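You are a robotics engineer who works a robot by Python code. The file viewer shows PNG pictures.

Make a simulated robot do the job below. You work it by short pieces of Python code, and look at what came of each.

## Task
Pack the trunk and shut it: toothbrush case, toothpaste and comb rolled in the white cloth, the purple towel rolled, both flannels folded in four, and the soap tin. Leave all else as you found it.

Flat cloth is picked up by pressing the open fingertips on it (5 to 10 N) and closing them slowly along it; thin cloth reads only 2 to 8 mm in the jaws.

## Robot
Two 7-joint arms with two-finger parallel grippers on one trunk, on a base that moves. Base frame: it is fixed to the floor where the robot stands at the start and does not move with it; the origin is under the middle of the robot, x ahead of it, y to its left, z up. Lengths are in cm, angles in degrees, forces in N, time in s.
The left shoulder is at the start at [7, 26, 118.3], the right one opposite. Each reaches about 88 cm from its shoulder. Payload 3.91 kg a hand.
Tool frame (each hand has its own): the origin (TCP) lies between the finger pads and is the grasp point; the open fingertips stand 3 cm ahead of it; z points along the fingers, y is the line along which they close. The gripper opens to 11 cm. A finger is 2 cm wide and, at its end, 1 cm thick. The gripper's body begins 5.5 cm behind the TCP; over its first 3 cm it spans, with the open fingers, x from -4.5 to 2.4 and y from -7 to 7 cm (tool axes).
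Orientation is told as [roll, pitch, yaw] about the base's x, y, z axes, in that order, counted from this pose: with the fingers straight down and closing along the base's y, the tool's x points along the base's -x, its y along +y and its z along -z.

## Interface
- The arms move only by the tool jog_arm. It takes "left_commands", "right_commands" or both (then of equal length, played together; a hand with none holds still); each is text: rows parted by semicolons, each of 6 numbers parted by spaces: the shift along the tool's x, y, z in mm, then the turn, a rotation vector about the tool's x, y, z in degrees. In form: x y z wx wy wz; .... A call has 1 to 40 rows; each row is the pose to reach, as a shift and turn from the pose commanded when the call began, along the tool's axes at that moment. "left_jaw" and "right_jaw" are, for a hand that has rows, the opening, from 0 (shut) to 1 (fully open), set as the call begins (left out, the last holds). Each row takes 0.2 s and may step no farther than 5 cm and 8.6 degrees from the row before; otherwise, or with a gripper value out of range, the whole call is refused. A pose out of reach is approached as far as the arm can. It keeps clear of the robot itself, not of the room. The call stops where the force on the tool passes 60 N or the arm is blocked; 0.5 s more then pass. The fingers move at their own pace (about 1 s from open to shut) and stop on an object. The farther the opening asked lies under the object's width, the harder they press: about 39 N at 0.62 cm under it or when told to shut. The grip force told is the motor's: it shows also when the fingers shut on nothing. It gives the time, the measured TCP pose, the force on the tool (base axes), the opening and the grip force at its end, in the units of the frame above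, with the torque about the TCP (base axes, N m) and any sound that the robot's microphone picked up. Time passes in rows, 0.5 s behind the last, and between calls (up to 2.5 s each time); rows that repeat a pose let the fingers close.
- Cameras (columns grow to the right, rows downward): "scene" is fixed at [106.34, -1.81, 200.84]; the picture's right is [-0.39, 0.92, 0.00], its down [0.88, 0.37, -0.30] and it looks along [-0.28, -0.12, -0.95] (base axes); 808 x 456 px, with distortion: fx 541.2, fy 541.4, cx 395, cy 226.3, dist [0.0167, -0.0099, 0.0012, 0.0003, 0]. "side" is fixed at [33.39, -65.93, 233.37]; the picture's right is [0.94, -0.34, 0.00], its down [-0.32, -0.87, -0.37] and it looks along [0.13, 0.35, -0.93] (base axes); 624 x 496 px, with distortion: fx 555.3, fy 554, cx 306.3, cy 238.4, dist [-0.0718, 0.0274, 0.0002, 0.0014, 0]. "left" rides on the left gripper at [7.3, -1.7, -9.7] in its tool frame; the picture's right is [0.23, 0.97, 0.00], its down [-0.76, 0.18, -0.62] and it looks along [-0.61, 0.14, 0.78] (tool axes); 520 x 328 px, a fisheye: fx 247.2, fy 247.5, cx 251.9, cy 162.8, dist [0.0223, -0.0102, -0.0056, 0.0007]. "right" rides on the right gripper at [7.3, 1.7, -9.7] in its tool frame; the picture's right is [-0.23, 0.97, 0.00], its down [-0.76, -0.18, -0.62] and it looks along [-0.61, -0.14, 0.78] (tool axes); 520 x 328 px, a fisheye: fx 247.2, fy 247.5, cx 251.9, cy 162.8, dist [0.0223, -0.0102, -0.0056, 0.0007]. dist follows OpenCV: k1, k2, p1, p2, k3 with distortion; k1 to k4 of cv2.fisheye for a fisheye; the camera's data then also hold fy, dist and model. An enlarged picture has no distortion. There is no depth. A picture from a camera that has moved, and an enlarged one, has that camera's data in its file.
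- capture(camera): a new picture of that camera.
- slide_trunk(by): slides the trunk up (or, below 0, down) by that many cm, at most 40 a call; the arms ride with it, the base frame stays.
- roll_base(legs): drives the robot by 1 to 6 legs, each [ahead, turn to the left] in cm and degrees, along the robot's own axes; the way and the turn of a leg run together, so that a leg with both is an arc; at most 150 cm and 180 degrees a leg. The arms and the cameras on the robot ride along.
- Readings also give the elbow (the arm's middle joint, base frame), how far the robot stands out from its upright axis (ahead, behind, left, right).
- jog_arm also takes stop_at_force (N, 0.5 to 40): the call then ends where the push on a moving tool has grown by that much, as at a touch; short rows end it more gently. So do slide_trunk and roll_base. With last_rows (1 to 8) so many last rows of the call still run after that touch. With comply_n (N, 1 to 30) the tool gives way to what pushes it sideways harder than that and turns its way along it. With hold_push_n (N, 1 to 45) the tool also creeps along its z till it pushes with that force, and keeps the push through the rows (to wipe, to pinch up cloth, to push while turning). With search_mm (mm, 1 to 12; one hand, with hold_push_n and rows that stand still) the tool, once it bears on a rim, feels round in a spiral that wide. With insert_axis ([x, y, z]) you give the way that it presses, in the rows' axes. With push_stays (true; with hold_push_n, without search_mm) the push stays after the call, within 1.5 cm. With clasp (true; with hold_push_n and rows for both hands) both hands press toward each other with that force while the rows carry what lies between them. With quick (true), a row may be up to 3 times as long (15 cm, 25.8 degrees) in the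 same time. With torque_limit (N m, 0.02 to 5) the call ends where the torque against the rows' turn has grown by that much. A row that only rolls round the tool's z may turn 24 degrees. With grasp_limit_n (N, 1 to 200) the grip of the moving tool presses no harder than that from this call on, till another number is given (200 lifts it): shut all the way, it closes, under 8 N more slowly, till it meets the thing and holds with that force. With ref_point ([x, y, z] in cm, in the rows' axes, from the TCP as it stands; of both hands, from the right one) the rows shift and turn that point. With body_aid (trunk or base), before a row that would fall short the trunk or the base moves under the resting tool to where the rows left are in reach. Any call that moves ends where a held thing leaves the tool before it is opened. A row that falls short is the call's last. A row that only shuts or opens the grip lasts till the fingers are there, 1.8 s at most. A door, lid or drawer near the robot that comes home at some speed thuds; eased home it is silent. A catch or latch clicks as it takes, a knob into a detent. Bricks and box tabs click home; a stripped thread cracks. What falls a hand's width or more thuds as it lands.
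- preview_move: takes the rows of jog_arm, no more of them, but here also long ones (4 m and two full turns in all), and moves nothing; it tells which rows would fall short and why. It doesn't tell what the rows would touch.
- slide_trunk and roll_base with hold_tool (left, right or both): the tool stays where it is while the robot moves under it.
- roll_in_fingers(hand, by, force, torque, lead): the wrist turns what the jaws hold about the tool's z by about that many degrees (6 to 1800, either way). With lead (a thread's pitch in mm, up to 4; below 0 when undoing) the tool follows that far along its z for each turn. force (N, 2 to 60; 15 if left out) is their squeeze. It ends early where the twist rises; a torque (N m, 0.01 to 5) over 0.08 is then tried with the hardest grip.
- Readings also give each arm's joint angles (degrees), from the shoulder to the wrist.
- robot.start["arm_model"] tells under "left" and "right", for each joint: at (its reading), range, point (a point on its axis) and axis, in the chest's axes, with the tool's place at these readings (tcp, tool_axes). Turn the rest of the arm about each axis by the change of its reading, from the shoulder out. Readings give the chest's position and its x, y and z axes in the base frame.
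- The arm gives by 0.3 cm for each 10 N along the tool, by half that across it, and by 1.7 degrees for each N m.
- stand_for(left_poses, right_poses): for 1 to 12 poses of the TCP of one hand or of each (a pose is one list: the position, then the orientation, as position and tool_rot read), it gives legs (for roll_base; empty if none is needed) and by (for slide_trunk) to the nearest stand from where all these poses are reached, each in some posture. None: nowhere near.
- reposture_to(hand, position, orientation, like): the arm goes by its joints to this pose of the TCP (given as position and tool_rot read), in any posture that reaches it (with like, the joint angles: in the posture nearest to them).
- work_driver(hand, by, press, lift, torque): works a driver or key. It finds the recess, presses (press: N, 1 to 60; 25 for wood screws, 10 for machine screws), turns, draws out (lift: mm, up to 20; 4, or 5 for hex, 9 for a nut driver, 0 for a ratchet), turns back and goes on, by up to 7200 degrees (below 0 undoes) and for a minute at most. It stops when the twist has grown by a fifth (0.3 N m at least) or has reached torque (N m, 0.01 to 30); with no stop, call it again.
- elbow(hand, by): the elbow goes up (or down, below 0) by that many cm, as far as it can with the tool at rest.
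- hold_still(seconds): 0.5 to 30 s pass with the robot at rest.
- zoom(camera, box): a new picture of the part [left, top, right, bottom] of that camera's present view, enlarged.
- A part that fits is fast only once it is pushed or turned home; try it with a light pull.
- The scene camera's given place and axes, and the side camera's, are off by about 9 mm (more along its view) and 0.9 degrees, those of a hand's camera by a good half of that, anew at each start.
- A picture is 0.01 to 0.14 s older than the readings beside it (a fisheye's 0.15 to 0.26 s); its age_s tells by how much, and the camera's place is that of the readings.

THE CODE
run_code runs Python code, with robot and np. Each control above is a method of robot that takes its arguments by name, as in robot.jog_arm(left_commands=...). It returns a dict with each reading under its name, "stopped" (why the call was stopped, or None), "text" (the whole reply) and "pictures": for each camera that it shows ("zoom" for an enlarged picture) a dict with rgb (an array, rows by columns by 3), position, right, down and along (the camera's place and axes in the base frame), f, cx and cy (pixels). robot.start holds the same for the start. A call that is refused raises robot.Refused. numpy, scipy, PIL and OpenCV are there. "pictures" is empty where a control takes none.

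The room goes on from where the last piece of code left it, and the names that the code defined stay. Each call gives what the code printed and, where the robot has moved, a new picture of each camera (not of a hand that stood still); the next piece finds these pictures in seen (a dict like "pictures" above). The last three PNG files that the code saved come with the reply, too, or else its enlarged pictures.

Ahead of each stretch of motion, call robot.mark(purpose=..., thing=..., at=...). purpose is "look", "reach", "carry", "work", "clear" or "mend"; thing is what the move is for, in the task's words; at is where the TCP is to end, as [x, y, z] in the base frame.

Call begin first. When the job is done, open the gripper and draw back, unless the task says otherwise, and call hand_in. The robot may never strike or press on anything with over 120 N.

Request:
begin()

```text
The code runs in /workdir/runs/start0.
time: 0.0
left_position: [37.84, 41.25, 96.52]
left_tool_rot: [0.2, 0.0, 0.0]
left_force: [0.0, 0.0, 0.0]
left_torque: [0.0, 0.0, 0.0]
left_grip_width: 11.0
left_finger_force: 0.0
left_joint angles: [-38.8, 124.7, 26.8, 131.5, -60.0, 8.8, 153.2]
left_elbow: [23.4, 56.3, 134.2]
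right_position: [45.5, 4.54, 98.24]
right_tool_rot: [0.1, -0.1, 0.0]
right_force: [0.0, 0.0, 0.0]
right_torque: [0.0, 0.0, 0.0]
right_grip_width: 11.0
right_finger_force: 0.1
right_joint angles: [127.5, -13.9, -129.1, 98.8, -36.8, 29.1, -156.0]
right_elbow: [36.9, -14.6, 138.7]
trunk travel left (down, up): [-69.3, 24.7]
robot x, y, heading: [-0.26, 0.07, -0.0]
stands out: [51.0, 28.0, 65.0, 33.0]
chest position: [0.02, 0.03, 118.26]
chest axes: [[1.0, 0.0, -0.0001], [0.0, 1.0, -0.0002], [0.0001, 0.0002, 1.0]]
at 0 s; pictures: scene, right, left, side
```

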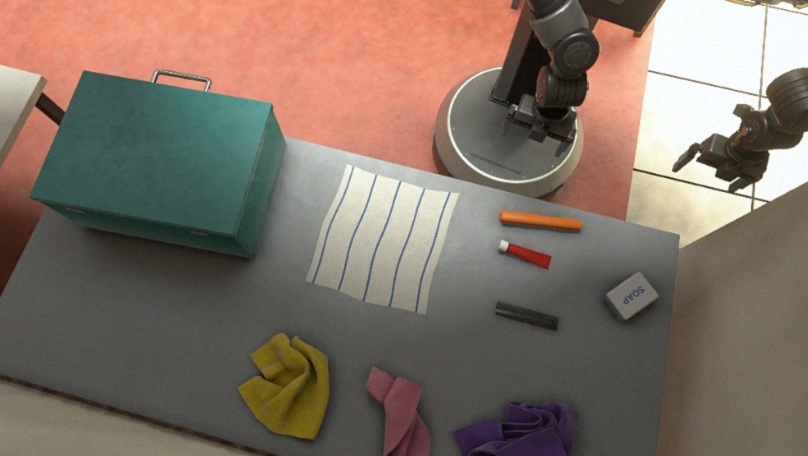

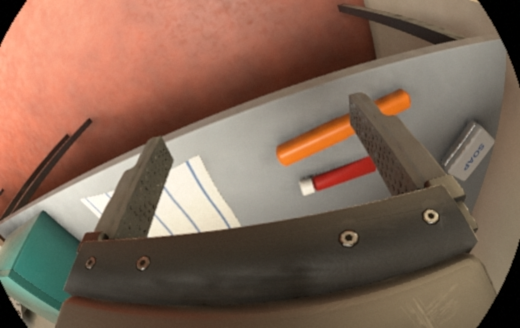

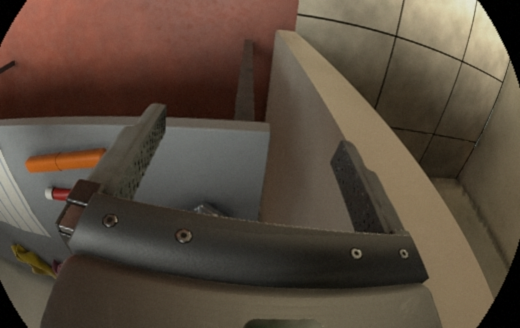

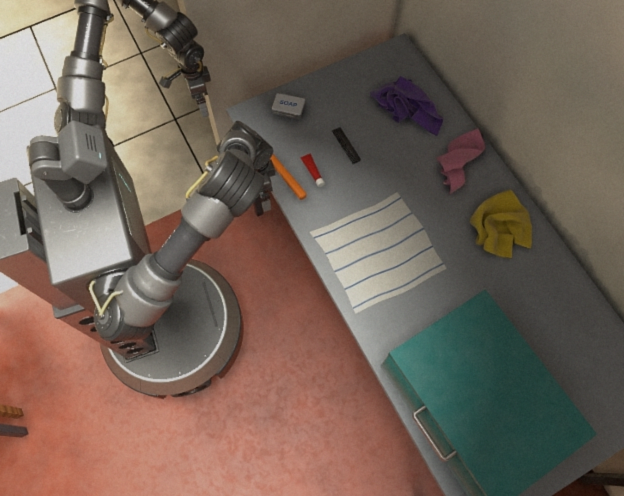

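```python
import numpy as np, cv2, json
from PIL import Image
print(robot.start.keys())
for k,v in robot.start['pictures'].items():
    print(k,{a:(b if a!='rgb' else b.shape) for a,b in v.items()})
print(robot.start['arm_model'])
import os
print(os.getcwd())
z=robot.zoom(camera='scene',box=[0,40,320,280])
print(z['text']); print({a:(b if a!='rgb' else b.shape) for a,b in z['pictures']['zoom'].items()})
z2=robot.zoom(camera='side',box=[360,280,624,496])
z3=robot.zoom(camera='side',box=[330,50,560,280])
```

```text
dict_keys(['stopped', 'text', 'time', 'left_position', 'left_tool_rot', 'left_force', 'left_torque', 'left_grip_width', 'left_finger_force', 'left_joint angles', 'left_elbow', 'right_position', 'right_tool_rot', 'right_force', 'right_torque', 'right_grip_width', 'right_finger_force', 'right_joint angles', 'right_elbow', 'trunk travel left (down, up)', 'robot x, y, heading', 'stands out', 'chest position', 'chest axes', 'pictures', 'arm_model'])
scene {'position': array([106.34,  -1.81, 200.84]), 'right': array([-0.386 ,  0.9225,  0.    ]), 'down': array([ 0.8801,  0.3683, -0.2997]), 'along': array([-0.2764, -0.1157, -0.954 ]), 'f': 541.2, 'cx': 395.0, 'cy': 226.3, 'fy': 541.4, 'dist': array([ 0.0167, -0.0099,  0.0012,  0.0003,  0.    ]), 'model': 'radial', 'age_s': 0.121, 'rgb': (456, 808, 3)}
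right {'position': array([ 38.24,   6.26, 108.05]), 'right': array([2.287e-01, 9.735e-01, 9.000e-04]), 'down': array([ 0.7606, -0.1793,  0.6241]), 'along': array([ 0.6076, -0.142 , -0.7814]), 'f': 247.2, 'cx': 251.9, 'cy': 162.8, 'fy': 247.5, 'dist': array([ 0.0223, -0.0102, -0.0056,  0.0007]), 'model': 'fisheye', 'age_s': 0.192, 'rgb': (328, 520, 3)}
left {'position': array([ 30.49,  39.5 , 106.23]), 'right': array([-0.2269,  0.9739,  0.002 ]), 'down': array([0.7619, 0.1762, 0.6232]), 'along': array([ 0.6066,  0.1429, -0.782 ]), 'f': 247.2, 'cx': 251.9, 'cy': 162.8, 'fy': 247.5, 'dist': array([ 0.0223, -0.0102, -0.0056,  0.0007]), 'model': 'fisheye', 'age_s': 0.187, 'rgb': (328, 520, 3)}
side {'position': array([ 33.39, -65.93, 233.37]), 'right': array([ 0.9386, -0.345 ,  0.    ]), 'down': array([-0.3203, -0.8715, -0.3712]), 'along': array([ 0.1281,  0.3484, -0.9285]), 'f': 555.3, 'cx': 306.3, 'cy': 238.4, 'fy': 554.0, 'dist': array([-0.0718,  0.0274,  0.0002,  0.0014,  0.    ]), 'model': 'radial', 'age_s': 0.118, 'rgb': (496, 624, 3)}
{'left': {'at': [-38.77, 124.73, 26.83, 131.45, -60.04, 8.81, 153.19], 'range': [[-66.0, 170.0], [-23.0, 147.0], [-147.0, 147.0], [2.0, 144.0], [-84.0, 84.0], [-115.0, 115.0], [-172.0, 172.0]], 'point': [[6.98, 18.75, 0.01], [6.98, 25.99, 0.01], [11.03, 35.31, 5.06], [23.36, 56.28, 16.0], [36.75, 40.57, 4.96], [37.81, 41.13, -2.7], [37.81, 41.15, -8.2]], 'axis': [[0.0, -1.0, -0.0002], [0.7798, 0.0002, -0.6261], [-0.3567, -0.8217, -0.4444], [-0.1072, 0.5086, -0.8543], [-0.8817, -0.4457, -0.1547], [-0.4516, 0.8922, 0.0032], [0.0001, -0.0036, 1.0]], 'slides': [False, False, False, False, False, False, False], 'tcp': [37.81, 41.2, -21.7], 'tool_axes': [[-1.0, -0.0006, 0.0001], [-0.0006, 1.0, 0.0036], [-0.0001, 0.0036, -1.0]]}, 'right': {'at':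 [127.46, -13.93, -129.11, 98.85, -36.79, 29.14, -156.01], 'range': [[-66.0, 170.0], [-23.0, 147.0], [-147.0, 147.0], [2.0, 144.0], [-84.0, 84.0], [-115.0, 115.0], [-172.0, 172.0]], 'point': [[6.98, -18.81, 0.0], [6.98, -26.04, 0.0], [15.73, -23.31, 6.7], [36.86, -14.61, 20.44], [41.99, 2.9, 5.77], [45.45, 4.45, -1.0], [45.45, 4.47, -6.5]], 'axis': [[0.0, -1.0, -0.0002], [0.6083, 0.0002, -0.7937], [0.7704, 0.2405, 0.5904], [-0.5925, 0.6122, 0.5236], [0.7975, 0.3536, 0.4889], [-0.4061, 0.9138, 0.0015], [0.0014, 0.0023, -1.0]], 'slides': [False, False, False, False, False, False, False], 'tcp': [45.47, 4.5, -20.0], 'tool_axes': [[-1.0, 0.0005, -0.0014], [0.0005, 1.0, 0.0023], [0.0014, 0.0023, -1.0]]}}
/workdir/runs/start0
1.90 times; it has an f, cx and cy of its own
{'position': array([106.34,  -1.81, 200.84]), 'right': array([-0.386 ,  0.9225,  0.    ]), 'down': array([ 0.8801,  0.3683, -0.2997]), 'along': array([-0.2764, -0.1157, -0.954 ]), 'f': 1028.0, 'cx': 783.9, 'cy': 353.3, 'age_s': 0.121, 'rgb': (455, 808, 3)}
at 0 s; pictures: 002_zoom.png, 003_zoom.png, 004_zoom.png
```

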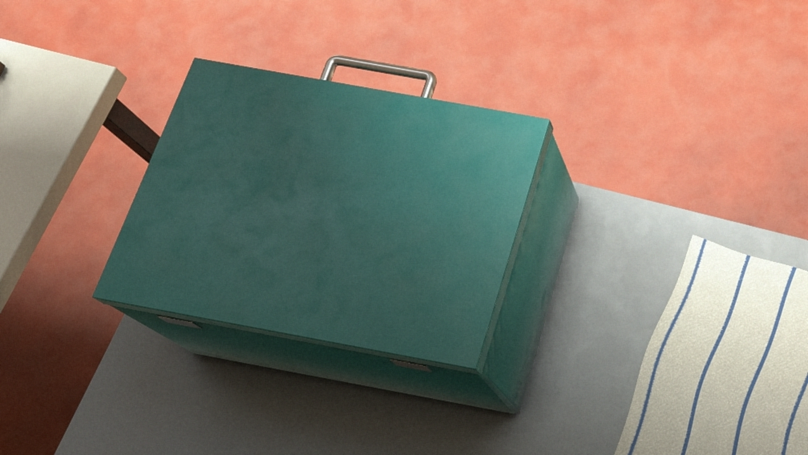

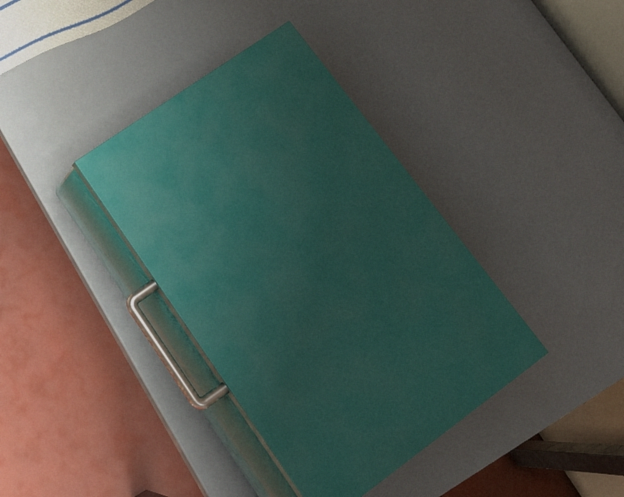

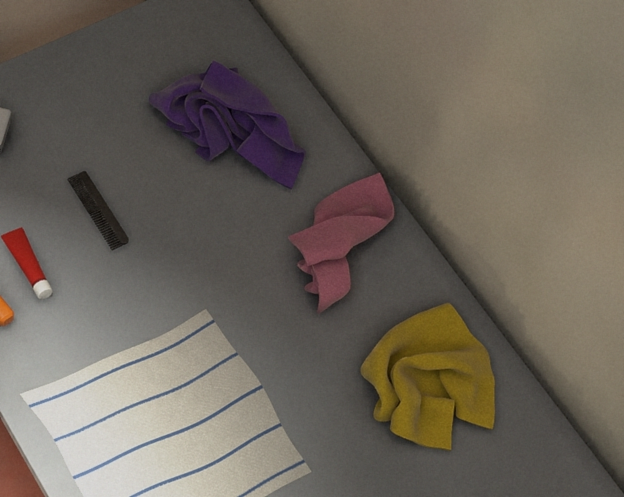

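```python
from scipy.spatial.transform import Rotation as Rot
from scipy.optimize import least_squares
def ray(cam,u,v):
    f=cam['f']; fy=cam.get('fy',f)
    K=np.array([[f,0,cam['cx']],[0,fy,cam['cy']],[0,0,1.]])
    p=np.array([[[u,v]]],float)
    if cam.get('model')=='fisheye':
        q=cv2.fisheye.undistortPoints(p,K,np.array(cam['dist'],float))[0,0]
    elif 'dist' in cam:
        q=cv2.undistortPoints(p,K,np.array(cam['dist'],float))[0,0]
    else:
        q=np.array([(u-cam['cx'])/f,(v-cam['cy'])/fy])
    d=q[0]*np.array(cam['right'])+q[1]*np.array(cam['down'])+np.array(cam['along'])
    return np.array(cam['position'],float), d/np.linalg.norm(d)
def onz(cam,u,v,z):
    o,d=ray(cam,u,v); return o+d*(z-o[2])/d[2]
def tri(*obs):
    A=np.zeros((3,3));b=np.zeros(3);R=[]
    for cam,u,v in obs:
        o,d=ray(cam,u,v);M=np.eye(3)-np.outer(d,d);A+=M;b+=M@o;R.append((o,M))
    p=np.linalg.solve(A,b)
    return p,[round(float(np.linalg.norm(M@(p-o))),2) for o,M in R]
def proj(cam,P):
    P=np.atleast_2d(np.array(P,float))-np.array(cam['position'])
    X=np.stack([P@np.array(cam['right']),P@np.array(cam['down']),P@np.array(cam['along'])],1)
    f=cam['f']; fy=cam.get('fy',f)
    if cam.get('model')=='fisheye':
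        r=np.hypot(X[:,0],X[:,1]); th=np.arctan2(r,X[:,2]);k=cam['dist']
        td=th*(1+k[0]*th**2+k[1]*th**4+k[2]*th**6+k[3]*th**8)
        s=td/np.maximum(r,1e-9)
        return np.stack([f*X[:,0]*s+cam['cx'],fy*X[:,1]*s+cam['cy']],1)
    x=X[:,0]/X[:,2];y=X[:,1]/X[:,2]
    if 'dist' in cam:
        k1,k2,p1,p2,k3=cam['dist'];r2=x*x+y*y;g=1+k1*r2+k2*r2**2+k3*r2**3
        x,y=x*g+2*p1*x*y+p2*(r2+2*x*x), y*g+p1*(r2+2*y*y)+2*p2*x*y
    return np.stack([f*x+cam['cx'],fy*y+cam['cy']],1)
S0=robot.start['pictures']
np.set_printoptions(precision=2,suppress=True,linewidth=160)
sc,sd=S0['scene'],S0['side']
pairs={'tableNL':((679,235),(229,108)),
'clothNR':((347,164),(355,312)),'clothNL':((459,193),(310,232)),'clothFL':((426,314),(398,193)),'clothFR':((306,280),(445,268)),
'lidNL':((272,103),(388,353)),'lidFL':((236,235),(486,290)),'lidFR':((31,197),(596,434)),
'cap':((503,246),(320,182)),'soap':((632,296),(288,103)),'comb':((527,316),(346,145))}
for k,(a,b) in pairs.items():
    print(k,*tri((sc,*a),(sd,*b)))
for k in ['scene','side','left','right']:
    im=S0[k]['rgb']; Image.fromarray(im).save(f'start_{k}.png')
Image.fromarray(cv2.resize(S0['scene']['rgb'],None,fx=2,fy=2,interpolation=cv2.INTER_CUBIC)).save('a.png')
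Image.fromarray(cv2.resize(S0['side']['rgb'],None,fx=2,fy=2,interpolation=cv2.INTER_CUBIC)).save('b.png')
Image.fromarray(cv2.resize(S0['right']['rgb'],None,fx=2,fy=2,interpolation=cv2.INTER_CUBIC)).save('c.png')
```

```text
tableNL [46.76 45.89 77.67] [0.11, 0.11]
clothNR [ 60.22 -33.85  77.63] [0.15, 0.15]
clothNL [56.68 -5.72 77.25] [0.05, 0.05]
clothFL [87.21 -2.44 76.81] [0.28, 0.28]
clothFR [ 90.44 -30.65  77.39] [0.16, 0.16]
lidNL [ 60.57 -50.03  96.54] [0.07, 0.07]
lidFL [ 90.43 -43.65  96.4 ] [0.5, 0.5]
lidFR [ 99.11 -85.2   97.13] [0.09, 0.09]
cap [65.46  8.63 78.29] [0.09, 0.09]
soap [65.68 39.12 79.75] [0.21, 0.21]
comb [78.52 19.2  76.81] [0.04, 0.04]
at 0 s; pictures: a.png, b.png, c.png
```

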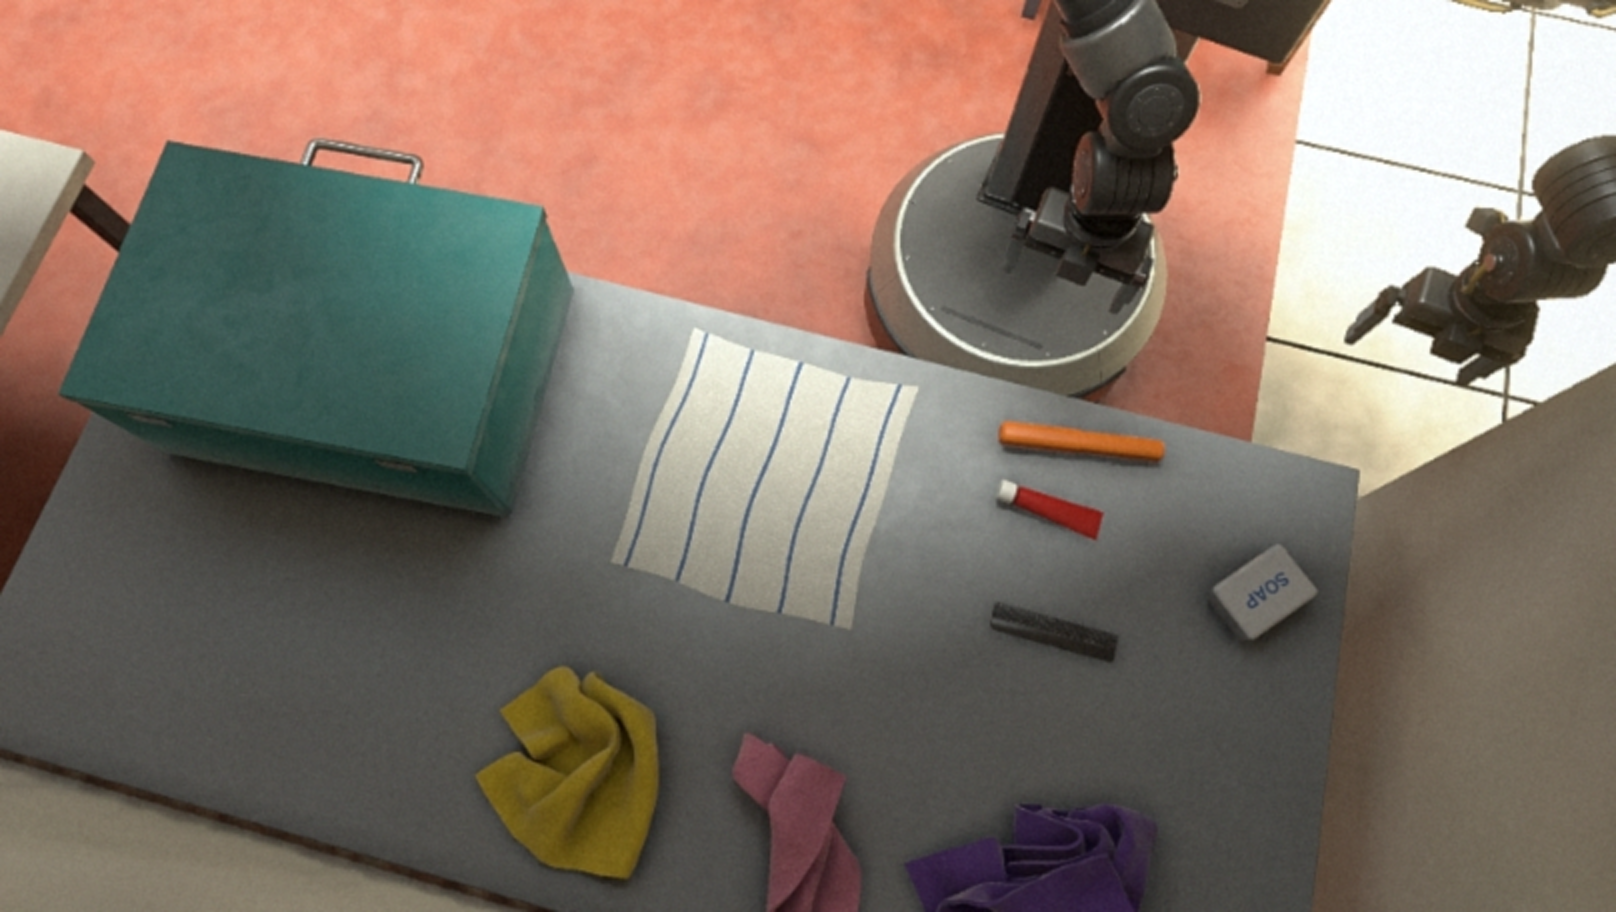

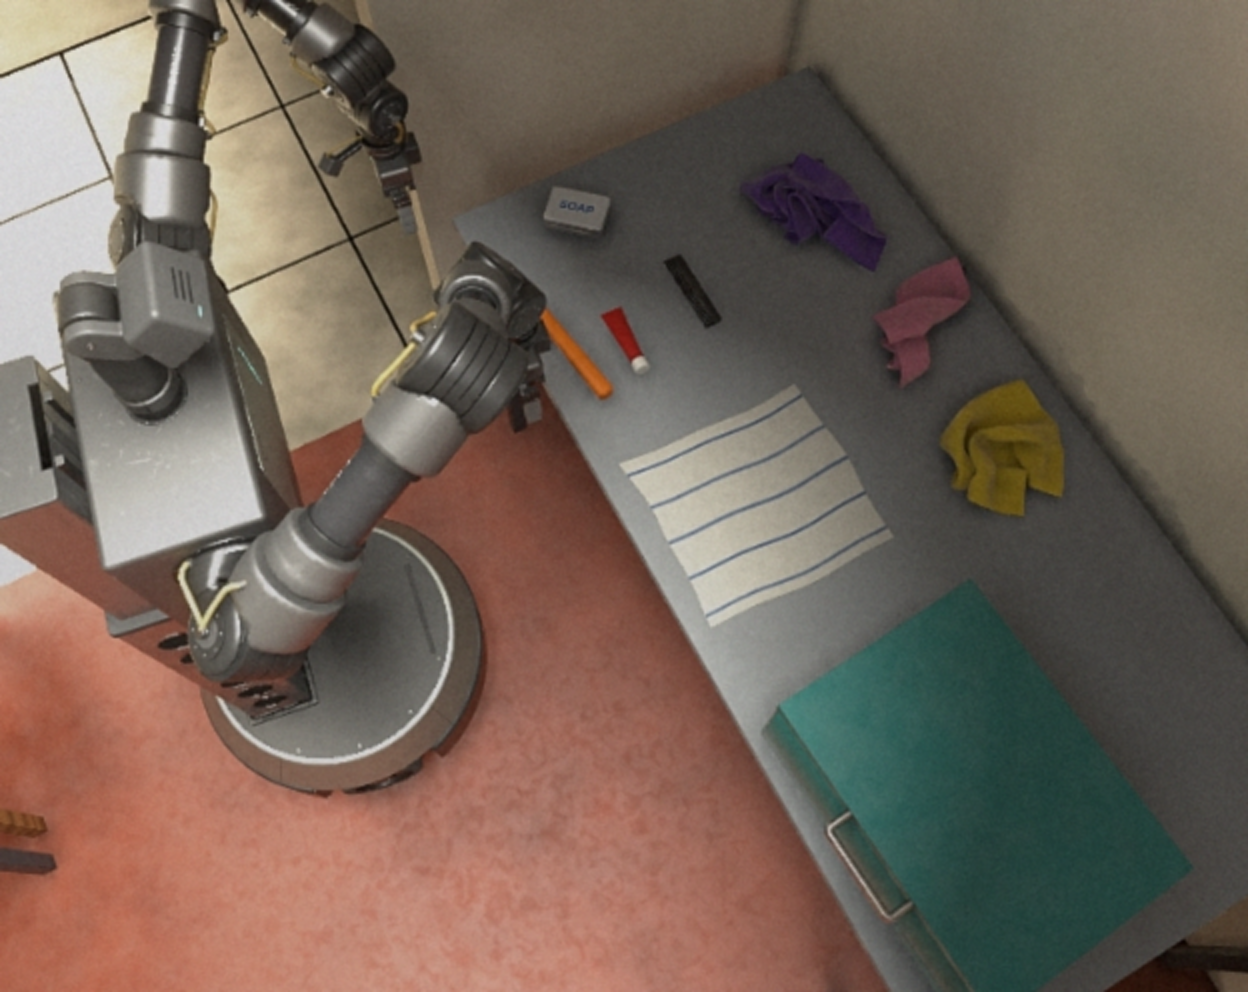

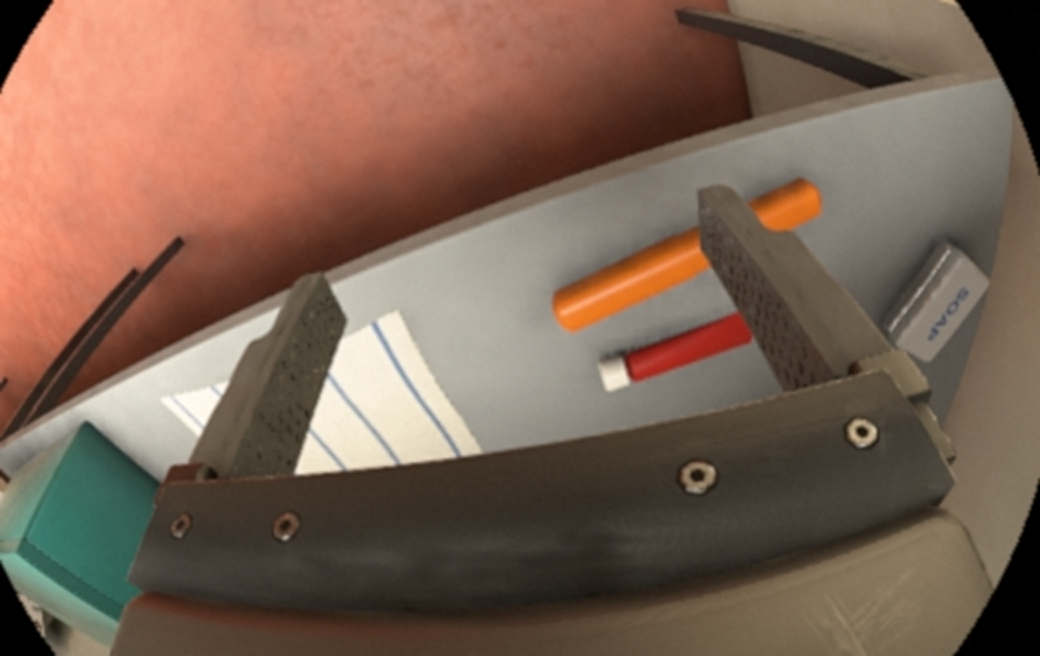

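```python
def ortho(cam,x0,x1,y0,y1,z=77.0,s=8,grid=10,label=True):
    # image: up = +x, left = +y
    H=int((x1-x0)*s);W=int((y1-y0)*s)
    yy,xx=np.meshgrid(y1-(np.arange(W)+.5)/s, x1-(np.arange(H)+.5)/s)
    P=np.stack([xx.ravel(),yy.ravel(),np.full(xx.size,z)],1)
    uv=proj(cam,P).astype(np.float32).reshape(H,W,2)
    im=cv2.remap(np.ascontiguousarray(cam['rgb']),uv[...,0],uv[...,1],cv2.INTER_CUBIC)
    if grid:
        ov=im.copy()
        for x in np.arange(np.ceil(x0/grid)*grid,x1,grid):
            r=int((x1-x)*s);cv2.line(ov,(0,r),(W,r),(0,255,255),1)
        for y in np.arange(np.ceil(y0/grid)*grid,y1,grid):
            c=int((y1-y)*s);cv2.line(ov,(c,0),(c,H),(0,255,255),1)
        im=cv2.addWeighted(ov,0.3,im,0.7,0)
        for x in np.arange(np.ceil(x0/grid)*grid,x1,grid):
            r=int((x1-x)*s);cv2.putText(im,f'{x:g}',(2,r-2),0,0.45,(255,255,0),1)
        for y in np.arange(np.ceil(y0/grid)*grid,y1,grid):
            c=int((y1-y)*s);cv2.putText(im,f'{y:g}',(c+2,12),0,0.45,(255,255,0),1)
    return im
def save(im,n): Image.fromarray(im).save(n)
def gam(im,g=0.7): return (255*(im/255.)**g).astype(np.uint8)
save(ortho(sc,30,145,-115,65),'a.png');save(ortho(sd,30,145,-115,65),'b.png')
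```

```text
at 0 s; pictures: a.png, b.png
```

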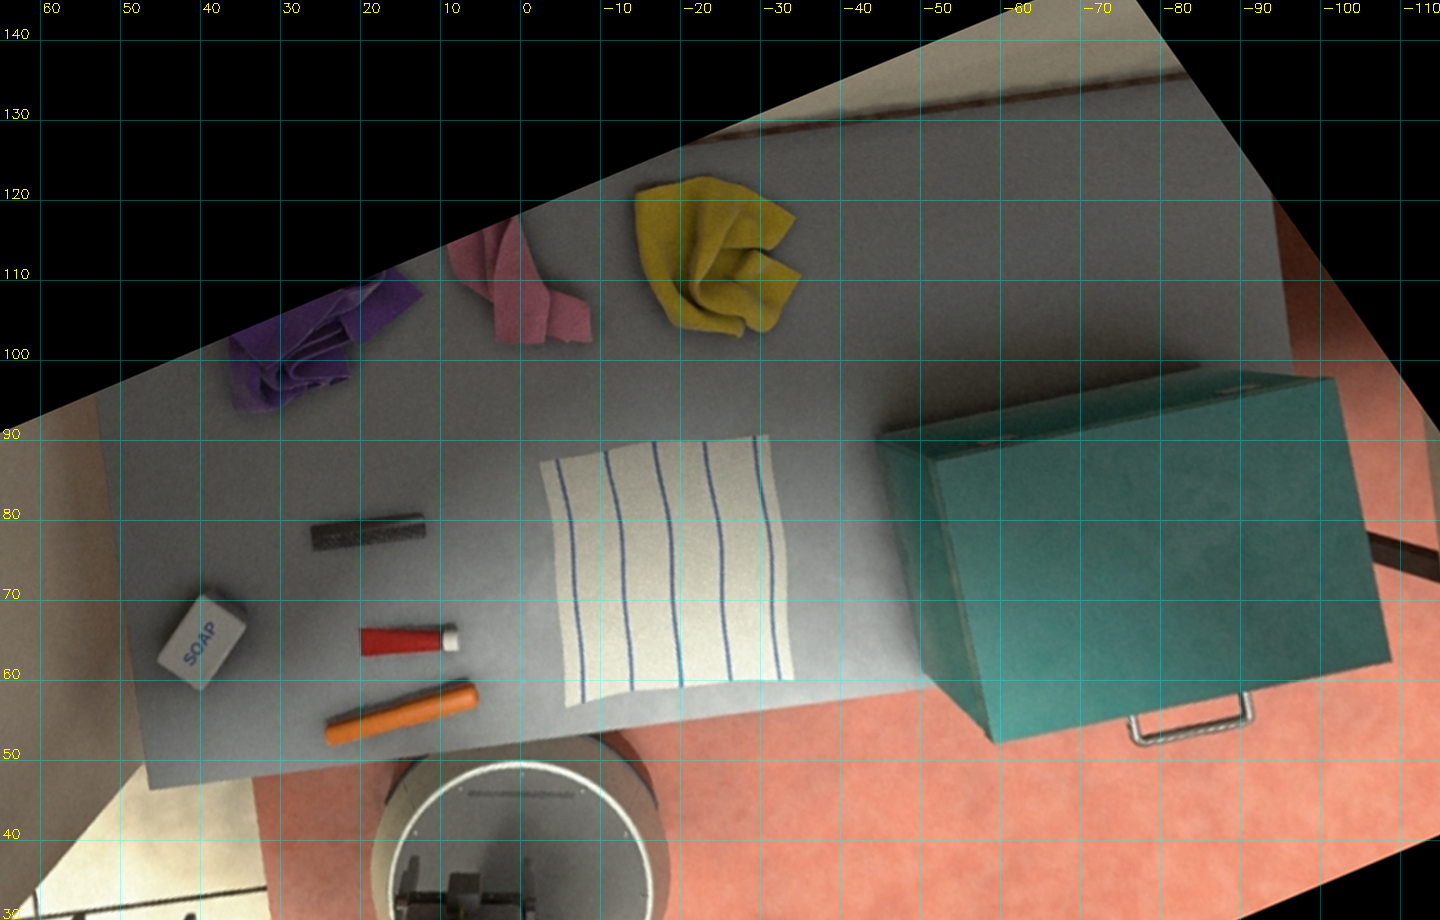

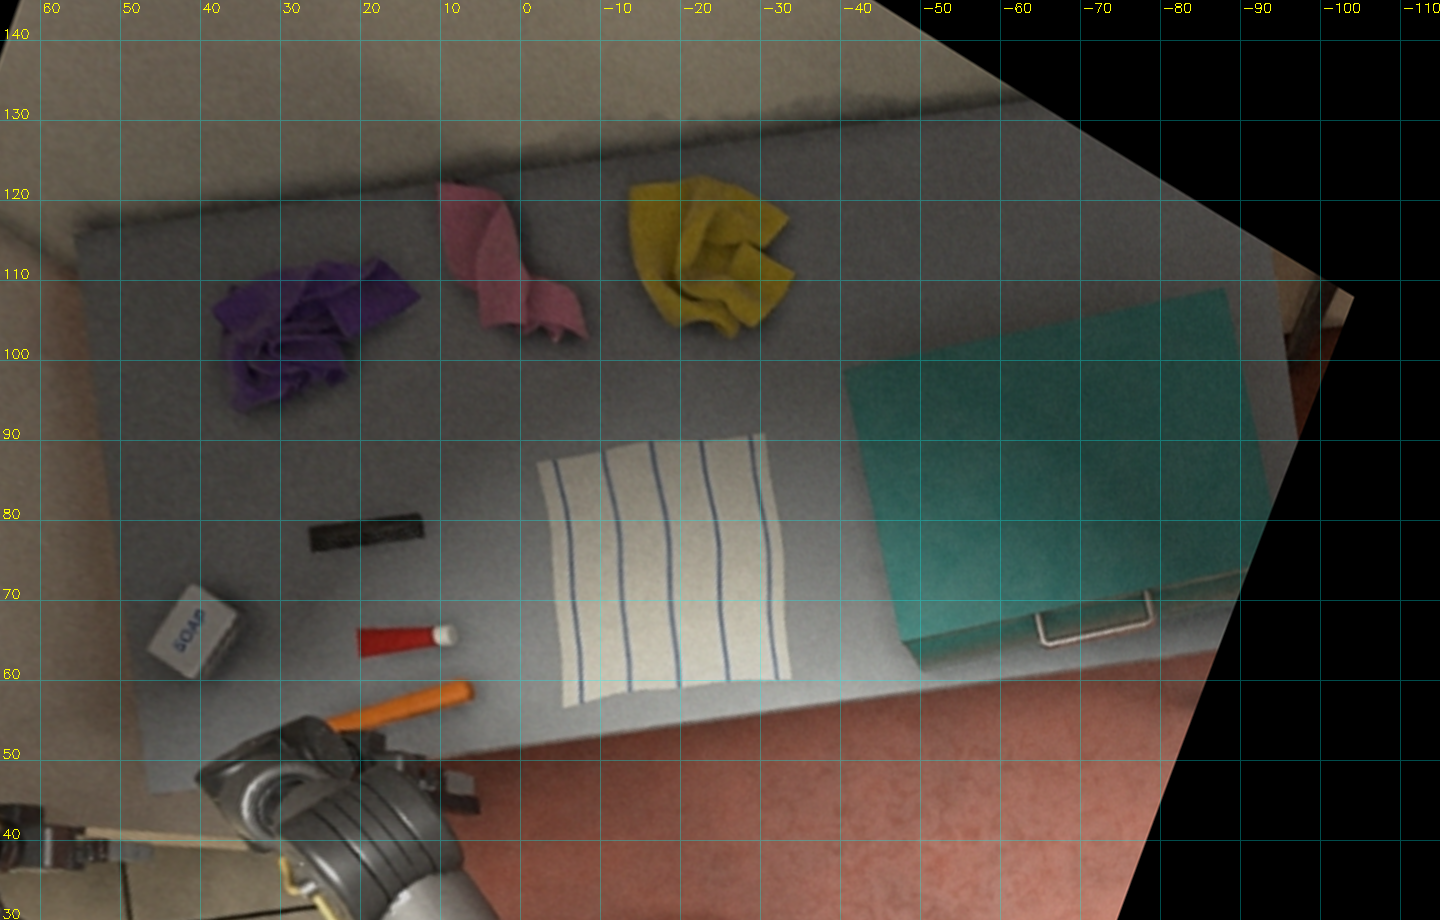

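```python
import time
def Z(camera,box,name=None,g=0.7):
    z=robot.zoom(camera=camera,box=[int(b) for b in box])['pictures']['zoom']
    if name: save(gam(z['rgb'],g),name)
    return z
zy=Z('scene',[220,325,350,445],'a.png')
zp=Z('side',[430,120,500,200],'b.png')
zu=Z('side',[365,65,455,145],'c.png',0.55)
L0=S0['left'];R0=S0['right']
print('wall foot',onz(L0,278,33,0),onz(L0,293,31,0))
print('handle',tri((sc,155,71),(sd,446,459)),tri((sc,210,79),(sd,414,414)))
for uv in [(104/2,571/2),(265/2,535/2),(215/2,275/2)]:
    print([onz(sd,*uv,z) for z in (125,130,135)])
```

```text
wall foot [43.56 53.87  0.  ] [41.03 59.68  0.  ]
handle (array([ 63.47, -77.44,  96.62]), [0.12, 0.12]) (array([ 60.57, -65.46,  96.46]), [0.23, 0.23])
[array([ -4.59, -16.99, 125.  ]), array([ -2.84, -19.25, 130.  ]), array([ -1.09, -21.5 , 135.  ])]
[array([ 12.23, -18.93, 125.  ]), array([ 13.21, -21.1 , 130.  ]), array([ 14.19, -23.27, 135.  ])]
[array([ 14.08,  13.99, 125.  ]), array([ 14.97,  10.3 , 130.  ]), array([ 15.86,   6.61, 135.  ])]
at 0 s; pictures: a.png, b.png, c.png
```

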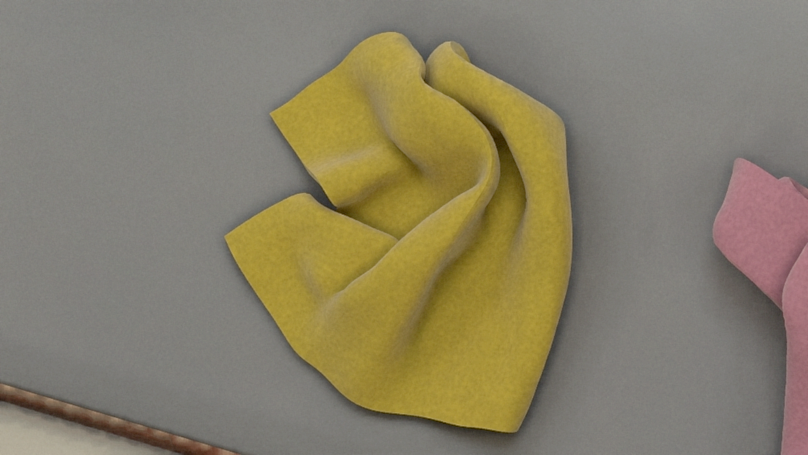

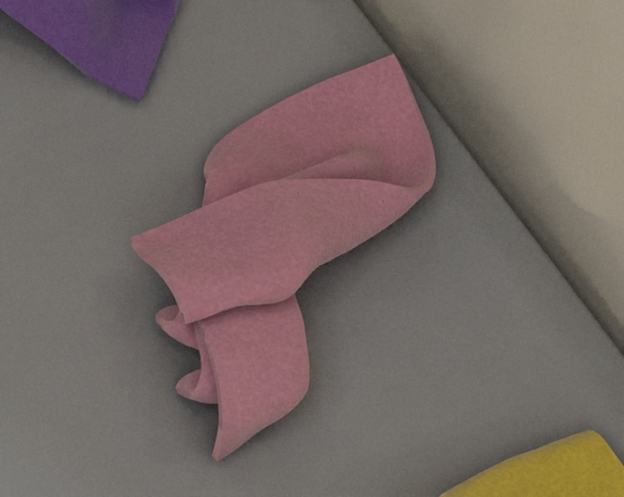

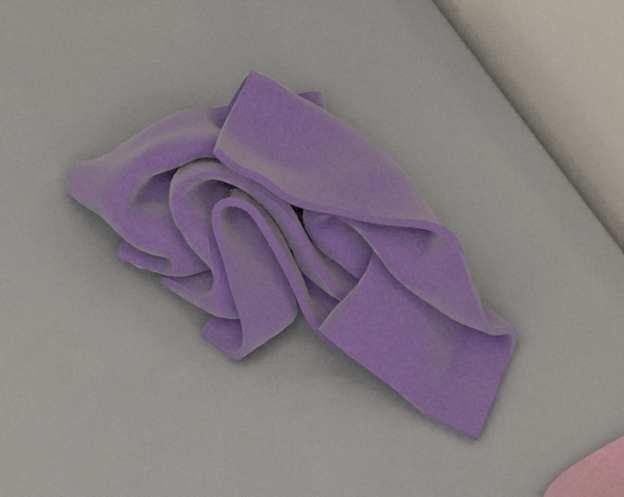

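```python
AM=robot.start['arm_model']
RD=np.diag([-1.,1,-1])
def rpy2R(r): return Rot.from_euler('xyz',r,degrees=True).as_matrix()@RD
def R2rpy(R): return Rot.from_matrix(R@RD).as_euler('xyz',degrees=True)
def rv(ax,deg):
    ax=np.array(ax,float);return Rot.from_rotvec(ax/np.linalg.norm(ax)*np.radians(deg)).as_matrix()
def _rod(a,t):
    K=np.array([[0,-a[2],a[1]],[a[2],0,-a[0]],[-a[1],a[0],0]]);return np.eye(3)+np.sin(t)*K+(1-np.cos(t))*K@K
_M={}
for h in AM:
    m=AM[h];ax=np.array(m['axis']);ax/=np.linalg.norm(ax,axis=1)[:,None]
    _M[h]=(np.array(m['at']),np.array(m['point']),ax,np.array(m['tcp']),Rot.from_matrix(np.array(m['tool_axes']).T).as_matrix(),np.array(m['range']))
def fk(h,q):
    at,pt,ax,tcp,T,rg=_M[h];R=np.eye(3);t=np.zeros(3);P=[];A=[]
    for i in range(7):
        P.append(R@pt[i]+t);A.append(R@ax[i])
        Ri=_rod(ax[i],np.radians(q[i]-at[i]))
        t=t+R@(pt[i]-Ri@pt[i]);R=R@Ri
    return R@tcp+t,R@T,np.array(P),np.array(A)
def ik(h,p,R,q0,it=80,center=0.0):
    rg=_M[h][5];q=np.array(q0,float);mid=rg.mean(1);half=(rg[:,1]-rg[:,0])/2
    for k in range(it):
        pp,RR,P,A=fk(h,q)
        e=np.r_[p-pp,20*Rot.from_matrix(R@RR.T).as_rotvec()]
        if np.linalg.norm(e)<0.02 and (center==0 or k>it*0.6):break
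        J=np.vstack([np.cross(A,pp-P).T,20*A.T])
        free=np.ones(7,bool)
        for _ in range(3):
            Jf=J*free;Ji=Jf.T@np.linalg.inv(Jf@Jf.T+1.0*np.eye(6))
            dq=Ji@e
            if center and k<it*0.6:
                g=-center*((q-mid)/half)**3*free;dq+= g-Ji@(Jf@g)
            dq=np.degrees(dq);s=np.abs(dq).max()
            if s>15:dq*=15/s
            bad=((q+dq<rg[:,0])|(q+dq>rg[:,1]))&free
            if not bad.any():break
            free&=~bad
        q=np.clip(q+dq,rg[:,0],rg[:,1])
    pp,RR,P,A=fk(h,q)
    e=np.r_[p-pp,20*Rot.from_matrix(R@RR.T).as_rotvec()]
    return q,np.linalg.norm(e),P
for h in AM:
    p,R,P,A=fk(h,np.zeros(7));print(h,p,'\n',R,'\n',P,'\n',A)
rng=np.random.default_rng(0)
def sols(h,p,R,n=14):
    rg=_M[h][5];out=[]
    for i in range(n):
        q,e,P=ik(h,np.array(p,float),R,rng.uniform(rg[:,0],rg[:,1])*0.7,center=0.3)
        if e<0.1 and not any(np.abs(q-o[0]).max()<25 for o in out): out.append((q,P[3],np.min(np.minimum(q-rg[:,0],rg[:,1]-q))))
    return out
for h,s in (('left',1),('right',-1)):
  for rpy in ([0,0,0],[0,0,180],[0,40,180],[0,0,90],[0,0,-90]):
    print(h,rpy)
    for o in sols(h,[48,12*s,-36],rpy2R(rpy)): print('   ',o[0].round(),o[1].round(),round(o[2]))
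```

```text
left [  7.01  26.02 -87.79] 
 [[-1. -0.  0.]
 [-0.  1.  0.]
 [-0.  0. -1.]] 
 [[  6.98  18.75   0.01]
 [  6.98  25.99   0.01]
 [  6.98  26.   -11.34]
 [ 10.09  26.01 -37.83]
 [  7.    26.01 -61.03]
 [  7.    26.02 -68.79]
 [  7.    26.02 -74.29]] 
 [[ 0. -1. -0.]
 [ 1.  0.  0.]
 [-0. -0.  1.]
 [ 0. -1. -0.]
 [ 1.  0.  0.]
 [ 0. -1. -0.]
 [-0. -0.  1.]]
right [  6.97 -26.05 -87.8 ] 
 [[-1. -0.  0.]
 [-0.  1. -0.]
 [-0. -0. -1.]] 
 [[  6.98 -18.81   0.  ]
 [  6.98 -26.04  -0.  ]
 [  6.98 -26.04 -11.36]
 [ 10.07 -26.04 -37.84]
 [  6.96 -26.04 -61.04]
 [  6.96 -26.04 -68.8 ]
 [  6.97 -26.05 -74.3 ]] 
 [[ 0. -1. -0.]
 [-1.  0. -0.]
 [ 0.  0. -1.]
 [ 0. -1.  0.]
 [-1.  0. -0.]
 [ 0. -1.  0.]
 [ 0. -0. -1.]]
left [0, 0, 0]
left [0, 0, 180]
    [  91.   16. -112.  102.  -69.   -4.   -5.] [44. 33. -1.] 15
left [0, 40, 180]
    [  92.    2. -129.  121.  -79.  -53.   38.] [45. 25. -1.] 5
left [0, 0, 90]
    [  92.   15. -113.  102.  -67.   -3.  -94.] [44. 33. -0.] 17
left [0, 0, -90]
    [  90.   16. -111.  102.  -70.   -4.   85.] [44. 33. -1.] 14
right [0, 0, 0]
    [ 82.  18. -97. 100. -82.  -9. 172.] [ 44. -35.  -6.] 0
right [0, 0, 180]
    [  91.   15. -112.  102.  -69.   -4.   -4.] [ 44. -33.  -1.] 15
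right [0, 40, 180]
    [  92.    2. -129.  121.  -79.  -53.   38.] [ 45. -25.  -1.] 5
    [  19.   19.  -44.  123.  -18.  -96. -115.] [ 21. -36. -34.] 19
right [0, 0, 90]
    [  90.   16. -111.  102.  -70.   -4.   85.] [ 44. -34.  -1.] 14
right [0, 0, -90]
    [  92.   15. -113.  102.  -67.   -3.  -94.] [ 44. -33.  -0.] 17
at 0 s; pictures: none, as the robot has not moved
```

```python
# table frame
pts=np.array([onz(sc,679,235,77),onz(sc,287,138,77),onz(sd,229,109,77),onz(sd,443,495,77),onz(sd,407,35,77),onz(sc,0,376,77),onz(sc,272,454,77)])
print(pts)
print('ang',np.degrees(np.arctan2(pts[1,0]-pts[0,0],pts[0,1]-pts[1,1])),np.degrees(np.arctan2(pts[3,0]-pts[2,0],pts[2,1]-pts[3,1])),np.degrees(np.arctan2(pts[5,0]-pts[6,0],pts[6,1]-pts[5,1])))
print('furniture behind',onz(sc,637,36,0),onz(sc,514,9,0),onz(sd,26,433,0),onz(sd,22,412,40), 'right table',onz(sc,45,80,75))
def toolR(yaw,pitch=0,roll=0):
    # yaw about z (0: camera toward robot), then pitch>0: fingers point away from robot (+u); roll>0: fingers point to the left (+v)
    return rv([1,0,0],roll)@rv([0,1,0],-pitch)@rv([0,0,1],yaw)@RD
qn={'left':np.array([90,16,-111,102,-70,-4,85.]),'right':np.array([90,16,-111,102,-70,-4,85.])}
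def best(h,p,R,q0=None):
    rg=_M[h][5];b=None
    for s in ([q0] if q0 is not None else [])+[qn[h],np.array([40,40,-60,100,-50,-60,30.]),np.array([100,0,-130,70,-40,10,100.])]:
        q,e,P=ik(h,np.array(p,float),R,s,it=50,center=0.3)
        m=np.min(np.minimum(q-rg[:,0],rg[:,1]-q))
        if e<0.15 and (b is None or m>b[1]): b=(q,m,P[3])
        if b is not None and b[1]>8:break
    return b
for dz in (-38,-46,-54):
    print('dz',dz)
    for x in (30,40,50,60,70,80):
        row=''
        for pit in (-45,-30,0,30,45,60):
            b=best('left',[x,8,dz],toolR(-90,pit))
            row+=f' {pit}:'+('  -' if b is None else f'{b[1]:3.0f}')
        print('  x',x,row)
```

```text
[[ 46.37  46.25  77.  ]
 [ 59.42 -51.03  77.  ]
 [ 46.74  45.87  77.  ]
 [ 63.42 -86.99  77.  ]
 [116.24  54.48  77.  ]
 [135.58 -83.54  77.  ]
 [126.92 -21.36  77.  ]]
ang 7.64188544493491 7.1539814490789 7.929055075040162
furniture behind [-72.71  37.47  -0.  ] [-65.56 -16.49  -0.  ] [-70.76 -19.09   0.  ] [-52.98 -19.83  40.  ] right table [  68.14 -118.38   75.  ]
dz -38
  x 30  -45: 17 -30: 18 0: 14 30:  - 45:  - 60:  -
  x 40  -45: 15 -30: 15 0: 15 30:  4 45: 10 60:  1
  x 50  -45:  - -30: 14 0: 14 30:  9 45: 23 60: 19
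  x 60  -45:  - -30:  - 0: 11 30: 14 45: 28 60: 35
  x 70  -45:  - -30:  - 0:  - 30: 24 45: 37 60: 39
  x 80  -45:  - -30:  - 0:  - 30:  - 45: 23 60: 27
dz -46
  x 30  -45: 15 -30: 16 0: 12 30: 12 45:  3 60:  -
  x 40  -45: 15 -30: 14 0: 14 30: 22 45: 19 60:  7
  x 50  -45:  - -30:  6 0: 14 30: 11 45: 35 60: 21
  x 60  -45:  - -30:  - 0: 12 30: 27 45: 42 60: 26
  x 70  -45:  - -30:  - 0:  - 30: 28 45: 34 60: 34
  x 80  -45:  - -30:  - 0:  - 30:  - 45:  - 60:  -
dz -54
  x 30  -45: 13 -30: 14 0: 11 30: 24 45: 13 60:  0
  x 40  -45:  - -30: 11 0: 14 30: 36 45: 23 60: 14
  x 50  -45:  - -30:  - 0: 14 30: 41 45: 35 60: 27
  x 60  -45:  - -30:  - 0: 10 30: 35 45: 37 60: 34
  x 70  -45:  - -30:  - 0:  - 30: 20 45: 26 60: 23
  x 80  -45:  - -30:  - 0:  - 30:  - 45:  - 60:  -
at 0 s; pictures: none, as the robot has not moved
```

```python
TA=7.5;TO=np.array([46.5,46.1,0]);TR=rv([0,0,1],TA)
def T2B(p): return np.array(p,float)@TR.T+TO
def B2T(p): return (np.array(p,float)-TO)@TR
ST=dict(robot.start);CMD={};PICS=dict(S0)
def meas(h): return np.array(ST[h+'_position'],float),rpy2R(ST[h+'_tool_rot'])
def cur(h):
    p,R=CMD[h] if h in CMD else meas(h)
    return B2T(p),TR.T@R
def show(r=None):
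    r=r or ST
    print('t',r['time'],'stopped',r['stopped'],'| base',B2T([*r['robot x, y, heading'][:2],0])[:2],r['robot x, y, heading'][2],'chest z',r['chest position'][2])
    for h in ('left','right'):
        p,R=np.array(r[h+'_position']),TR.T@rpy2R(r[h+'_tool_rot'])
        print(' ',h[0],B2T(p),'z',R[:,2],'x',R[:,0],'F',np.array(r[h+'_force'])@TR,'w',r[h+'_grip_width'],'g',r[h+'_finger_force'],'q',np.round(r[h+'_joint angles']).astype(int),'el',B2T(r[h+'_elbow']).round())
    known=('time','left_','right_','trunk travel','robot x','stands','chest')
    ex=[l for l in r['text'].split('\n') if l and not l.startswith(known)]
    if ex: print('  >>',' | '.join(ex))
def upd(r,clear=True,quiet=False):
    global ST
    ST=r;PICS.update(r.get('pictures',{}))
    if clear: CMD.clear()
    if not quiet: show(r)
    return r
def _dense(wps,blend):
    # wps: dict hand-> list of (p,R) incl. start; returns dense lists
    n=len(next(iter(wps.values())));hs=list(wps)
    def lin(h,i,t):
        (p0,R0),(p1,R1)=wps[h][i],wps[h][i+1]
        return p0+(p1-p0)*t,R0@Rot.from_rotvec(Rot.from_matrix(R0.T@R1).as_rotvec()*t).as_matrix()
    def mix(a,b,t): return a[0]+(b[0]-a[0])*t,a[1]@Rot.from_rotvec(Rot.from_matrix(a[1].T@b[1]).as_rotvec()*t).as_matrix()
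    Ls=[max(max(np.linalg.norm(wps[h][i+1][0]-wps[h][i][0]) for h in hs),1e-3) for i in range(n-1)]
    out={h:[] for h in hs}
    for i in range(n-1):
        a=min(0.5,blend/Ls[i]) if i>0 else 0; b=min(0.5,blend/Ls[i]) if i<n-2 else 0
        for t in np.linspace(a,1-b,12):
            for h in hs: out[h].append(lin(h,i,t))
        if i<n-2 and blend>0:
            a2=min(0.5,blend/Ls[i+1])
            for t in np.linspace(0,1,10)[1:-1]:
                for h in hs: out[h].append(mix(lin(h,i,1-b+b*t),lin(h,i+1,a2*t),t))
    return out,mix
def plan(L=None,R=None,v=20,w=40,blend=5,ease=True,hold=0):
    wps={}
    for h,l in (('left',L),('right',R)):
        if l is not None:
            ws=[cur(h)]
            for it in l:
                p,Rm=it if isinstance(it,tuple) else (it,None)
                ws.append((np.array(p,float) if p is not None else ws[-1][0],Rm if Rm is not None else ws[-1][1]))
            wps[h]=ws
    D,mix=_dense(wps,blend);hs=list(D);N=len(D[hs[0]])
    dt=[max(max(np.linalg.norm(D[h][i+1][0]-D[h][i][0])/v,np.degrees(Rot.from_matrix(D[h][i][1].T@D[h][i+1][1]).magnitude())/w) for h in hs)+1e-7 for i in range(N-1)]
    s=np.r_[0,np.cumsum(dt)];n0=s[-1]/0.2
    if ease:
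        n=max(1,int(np.ceil(n0)))
        while True:
            wt=np.minimum(1,np.minimum(np.arange(1,n+1),np.arange(n,0,-1))/2.5)
            if wt.sum()>=n0:break
            n+=1
    else: n=max(1,int(np.ceil(n0-1e-4)));wt=np.ones(n)
    ss=np.cumsum(wt)/wt.sum()*s[-1];P={h:[] for h in hs}
    for x in ss:
        i=min(np.searchsorted(s,x,side='right')-1,N-2);t=min(1,(x-s[i])/(s[i+1]-s[i]))
        for h in hs:P[h].append(mix(D[h][i],D[h][i+1],t))
    for h in hs:P[h]+=[P[h][-1]]*hold
    return P
def rows(h,poses):
    p0,R0=cur(h)
    return '; '.join(' '.join(f'{x:.2f}' for x in np.r_[R0.T@(p-p0)*10,Rot.from_matrix(R0.T@R).as_rotvec(degrees=True)]) for p,R in poses)
def play(P,lj=None,rj=None,quiet=False,**kw):
    n=len(next(iter(P.values())));k=int(np.ceil(n/40));m=int(np.ceil(n/k))
    for j in range(k):
        a={h+'_commands':rows(h,P[h][j*m:(j+1)*m]) for h in P}
        if j==0:
            if lj is not None:a['left_jaw']=float(np.clip(lj/11,0,1))
            if rj is not None:a['right_jaw']=float(np.clip(rj/11,0,1))
        r=robot.jog_arm(**a,**kw);upd(r,clear=False,quiet=True)
        for h in P:
            p,R=P[h][min(n,(j+1)*m)-1];pm,Rm=meas(h)
            ok=r['stopped'] is None and not any(x in kw for x in('hold_push_n','comply_n','body_aid')) and np.linalg.norm(T2B(p)-pm)<0.8 and Rot.from_matrix((TR@R).T@Rm).magnitude()<0.05
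            if ok: CMD[h]=(T2B(p),TR@R)
            else: CMD.pop(h,None)
        if r['stopped'] is not None:break
    if not quiet or r['stopped'] is not None: show(r)
    return r
def go(L=None,R=None,lj=None,rj=None,v=20,w=40,blend=5,ease=True,hold=0,quiet=False,**kw):
    return play(plan(L,R,v,w,blend,ease,hold),lj,rj,quiet,**kw)
def prev(L=None,R=None,P=None,**k):
    P=P or plan(L,R,**k);n=len(next(iter(P.values())))
    idx=np.unique(np.linspace(0,n-1,min(n,40)).round().astype(int))
    r=robot.preview_move(**{h+'_commands':rows(h,[P[h][i] for i in idx]) for h in P});print('preview',n,'rows:',r['text'])
def mark(purpose,thing,p): robot.mark(purpose=purpose,thing=thing,at=[round(float(x),1) for x in T2B(p)])
# left arm joint path check
qL=np.array(ST['left_joint angles']);qt=best('left',[45,26,-22],toolR(-90,0));print(qt)
qt=best('left',[48,24,-30],toolR(-90,0));print(qt)
for t in np.linspace(0,1,9):
    p,R,P,A=fk('left',qL+(qt[0]-qL)*t);print(round(t,2),'tcp',p,'z',R[:,2],'elbow',P[3],'wrist',P[5])
# lid path
for sx in (1,-1):
  q=None
  for phi in (0,20,40,60,80,100,110):
    e=-0.55*phi; Rm=toolR(90*sx,90+e)
    p=np.array([65-35*np.cos(np.radians(phi)),-52+0*phi,-32+35*np.sin(np.radians(phi))])
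    b=best('right',p,Rm,q); q=None if b is None else b[0]
    print(sx,phi,None if b is None else (b[0].round(),round(b[1]),b[2].round()))
```

```text
(array([ 111.6 ,   38.58, -112.28,  122.64,  -73.91,    9.61,   82.14]), np.float64(10.089936974918132), array([36.58, 47.35, 10.47]))
(array([  98.9 ,   33.89, -111.76,  111.99,  -71.73,    0.7 ,   76.8 ]), np.float64(12.26872859484314), array([39.77, 44.71,  3.99]))
0.0 tcp [ 37.76  41.18 -21.74] z [-0.  0. -1.] elbow [23.36 56.29 15.98] wrist [37.78 41.13 -2.74]
0.12 tcp [ 35.52  47.42 -22.25] z [ 0.06 -0.05 -1.  ] elbow [15.52 60.52 13.29] wrist [34.39 48.33 -3.31]
0.25 tcp [ 33.53  48.86 -25.68] z [ 0.09 -0.17 -0.98] elbow [10.61 63.09  7.23] wrist [31.73 52.   -7.03]
0.38 tcp [ 33.55  45.71 -30.18] z [ 0.1  -0.31 -0.94] elbow [ 9.91 63.84 -0.21] wrist [ 31.62  51.67 -12.24]
0.5 tcp [ 35.51  39.35 -33.65] z [ 0.07 -0.44 -0.89] elbow [13.51 62.79 -6.69] wrist [ 34.25  47.75 -16.65]
0.62 tcp [ 38.22  31.94 -35.09] z [-0.01 -0.5  -0.87] elbow [ 20.3   60.06 -10.15] wrist [ 38.4   41.42 -18.63]
0.75 tcp [ 40.84  25.83 -34.82] z [-0.09 -0.45 -0.89] elbow [28.35 55.92 -9.41] wrist [ 42.49  34.32 -17.9 ]
0.88 tcp [ 43.76  22.89 -33.34] z [-0.1  -0.27 -0.96] elbow [35.48 50.69 -4.38] wrist [ 45.64  28.1  -15.17]
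1.0 tcp [ 48.  24. -30.] z [-0. -0. -1.] elbow [39.77 44.71  3.99] wrist [ 48.  24. -11.]
1 0 (array([-45.,  73., -40., 114.,  79.,   8., -36.]), 5, array([ -0., -62., -11.]))
1 20 (array([  70.,  114., -135.,  138.,   49.,   -7.,  -34.]), 6, array([ -6., -61.,   3.]))
1 40 (array([ 51., 122., -76., 141.,   6., -21.,   5.]), 3, array([ -6., -60.,  12.]))
1 60 (array([ 28., 110., -15., 127., -42., -10.,  35.]), 17, array([  4., -62.,  12.]))
1 80 (array([-18., 124.,  22.,  99., -43.,   8.,  38.]), 23, array([ 16., -57.,  20.]))
1 100 (array([ 120.,   39., -104.,   40.,  -76.,   10.,    2.]), 8, array([ 34., -47.,  15.]))
1 110 None
-1 0 (array([-51.,  71., -30., 115.,  74.,   9., 143.]), 10, array([ -2., -61., -11.]))
-1 20 (array([  33.,  105., -116.,  138.,   72.,   -5.,  145.]), 6, array([  2., -63.,   5.]))
-1 40 (array([ 100.,  119.,  -91.,  142.,  -33.,  -20., -168.]), 2, array([ -8., -61.,  -3.]))
-1 60 (array([  69.,   92.,  -35.,  126.,  -69.,  -12., -147.]), 15, array([  8., -64.,   2.]))
-1 80 (array([ 124.,   68.,  -92.,   94.,  -77.,   -5., -155.]), 7, array([ 21., -60.,   9.]))
-1 100 (array([ 129.,   38., -132.,   51.,  -60.,   26., -161.]), 11, array([ 32., -48.,  18.]))
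-1 110 None
at 0 s; pictures: none, as the robot has not moved
```

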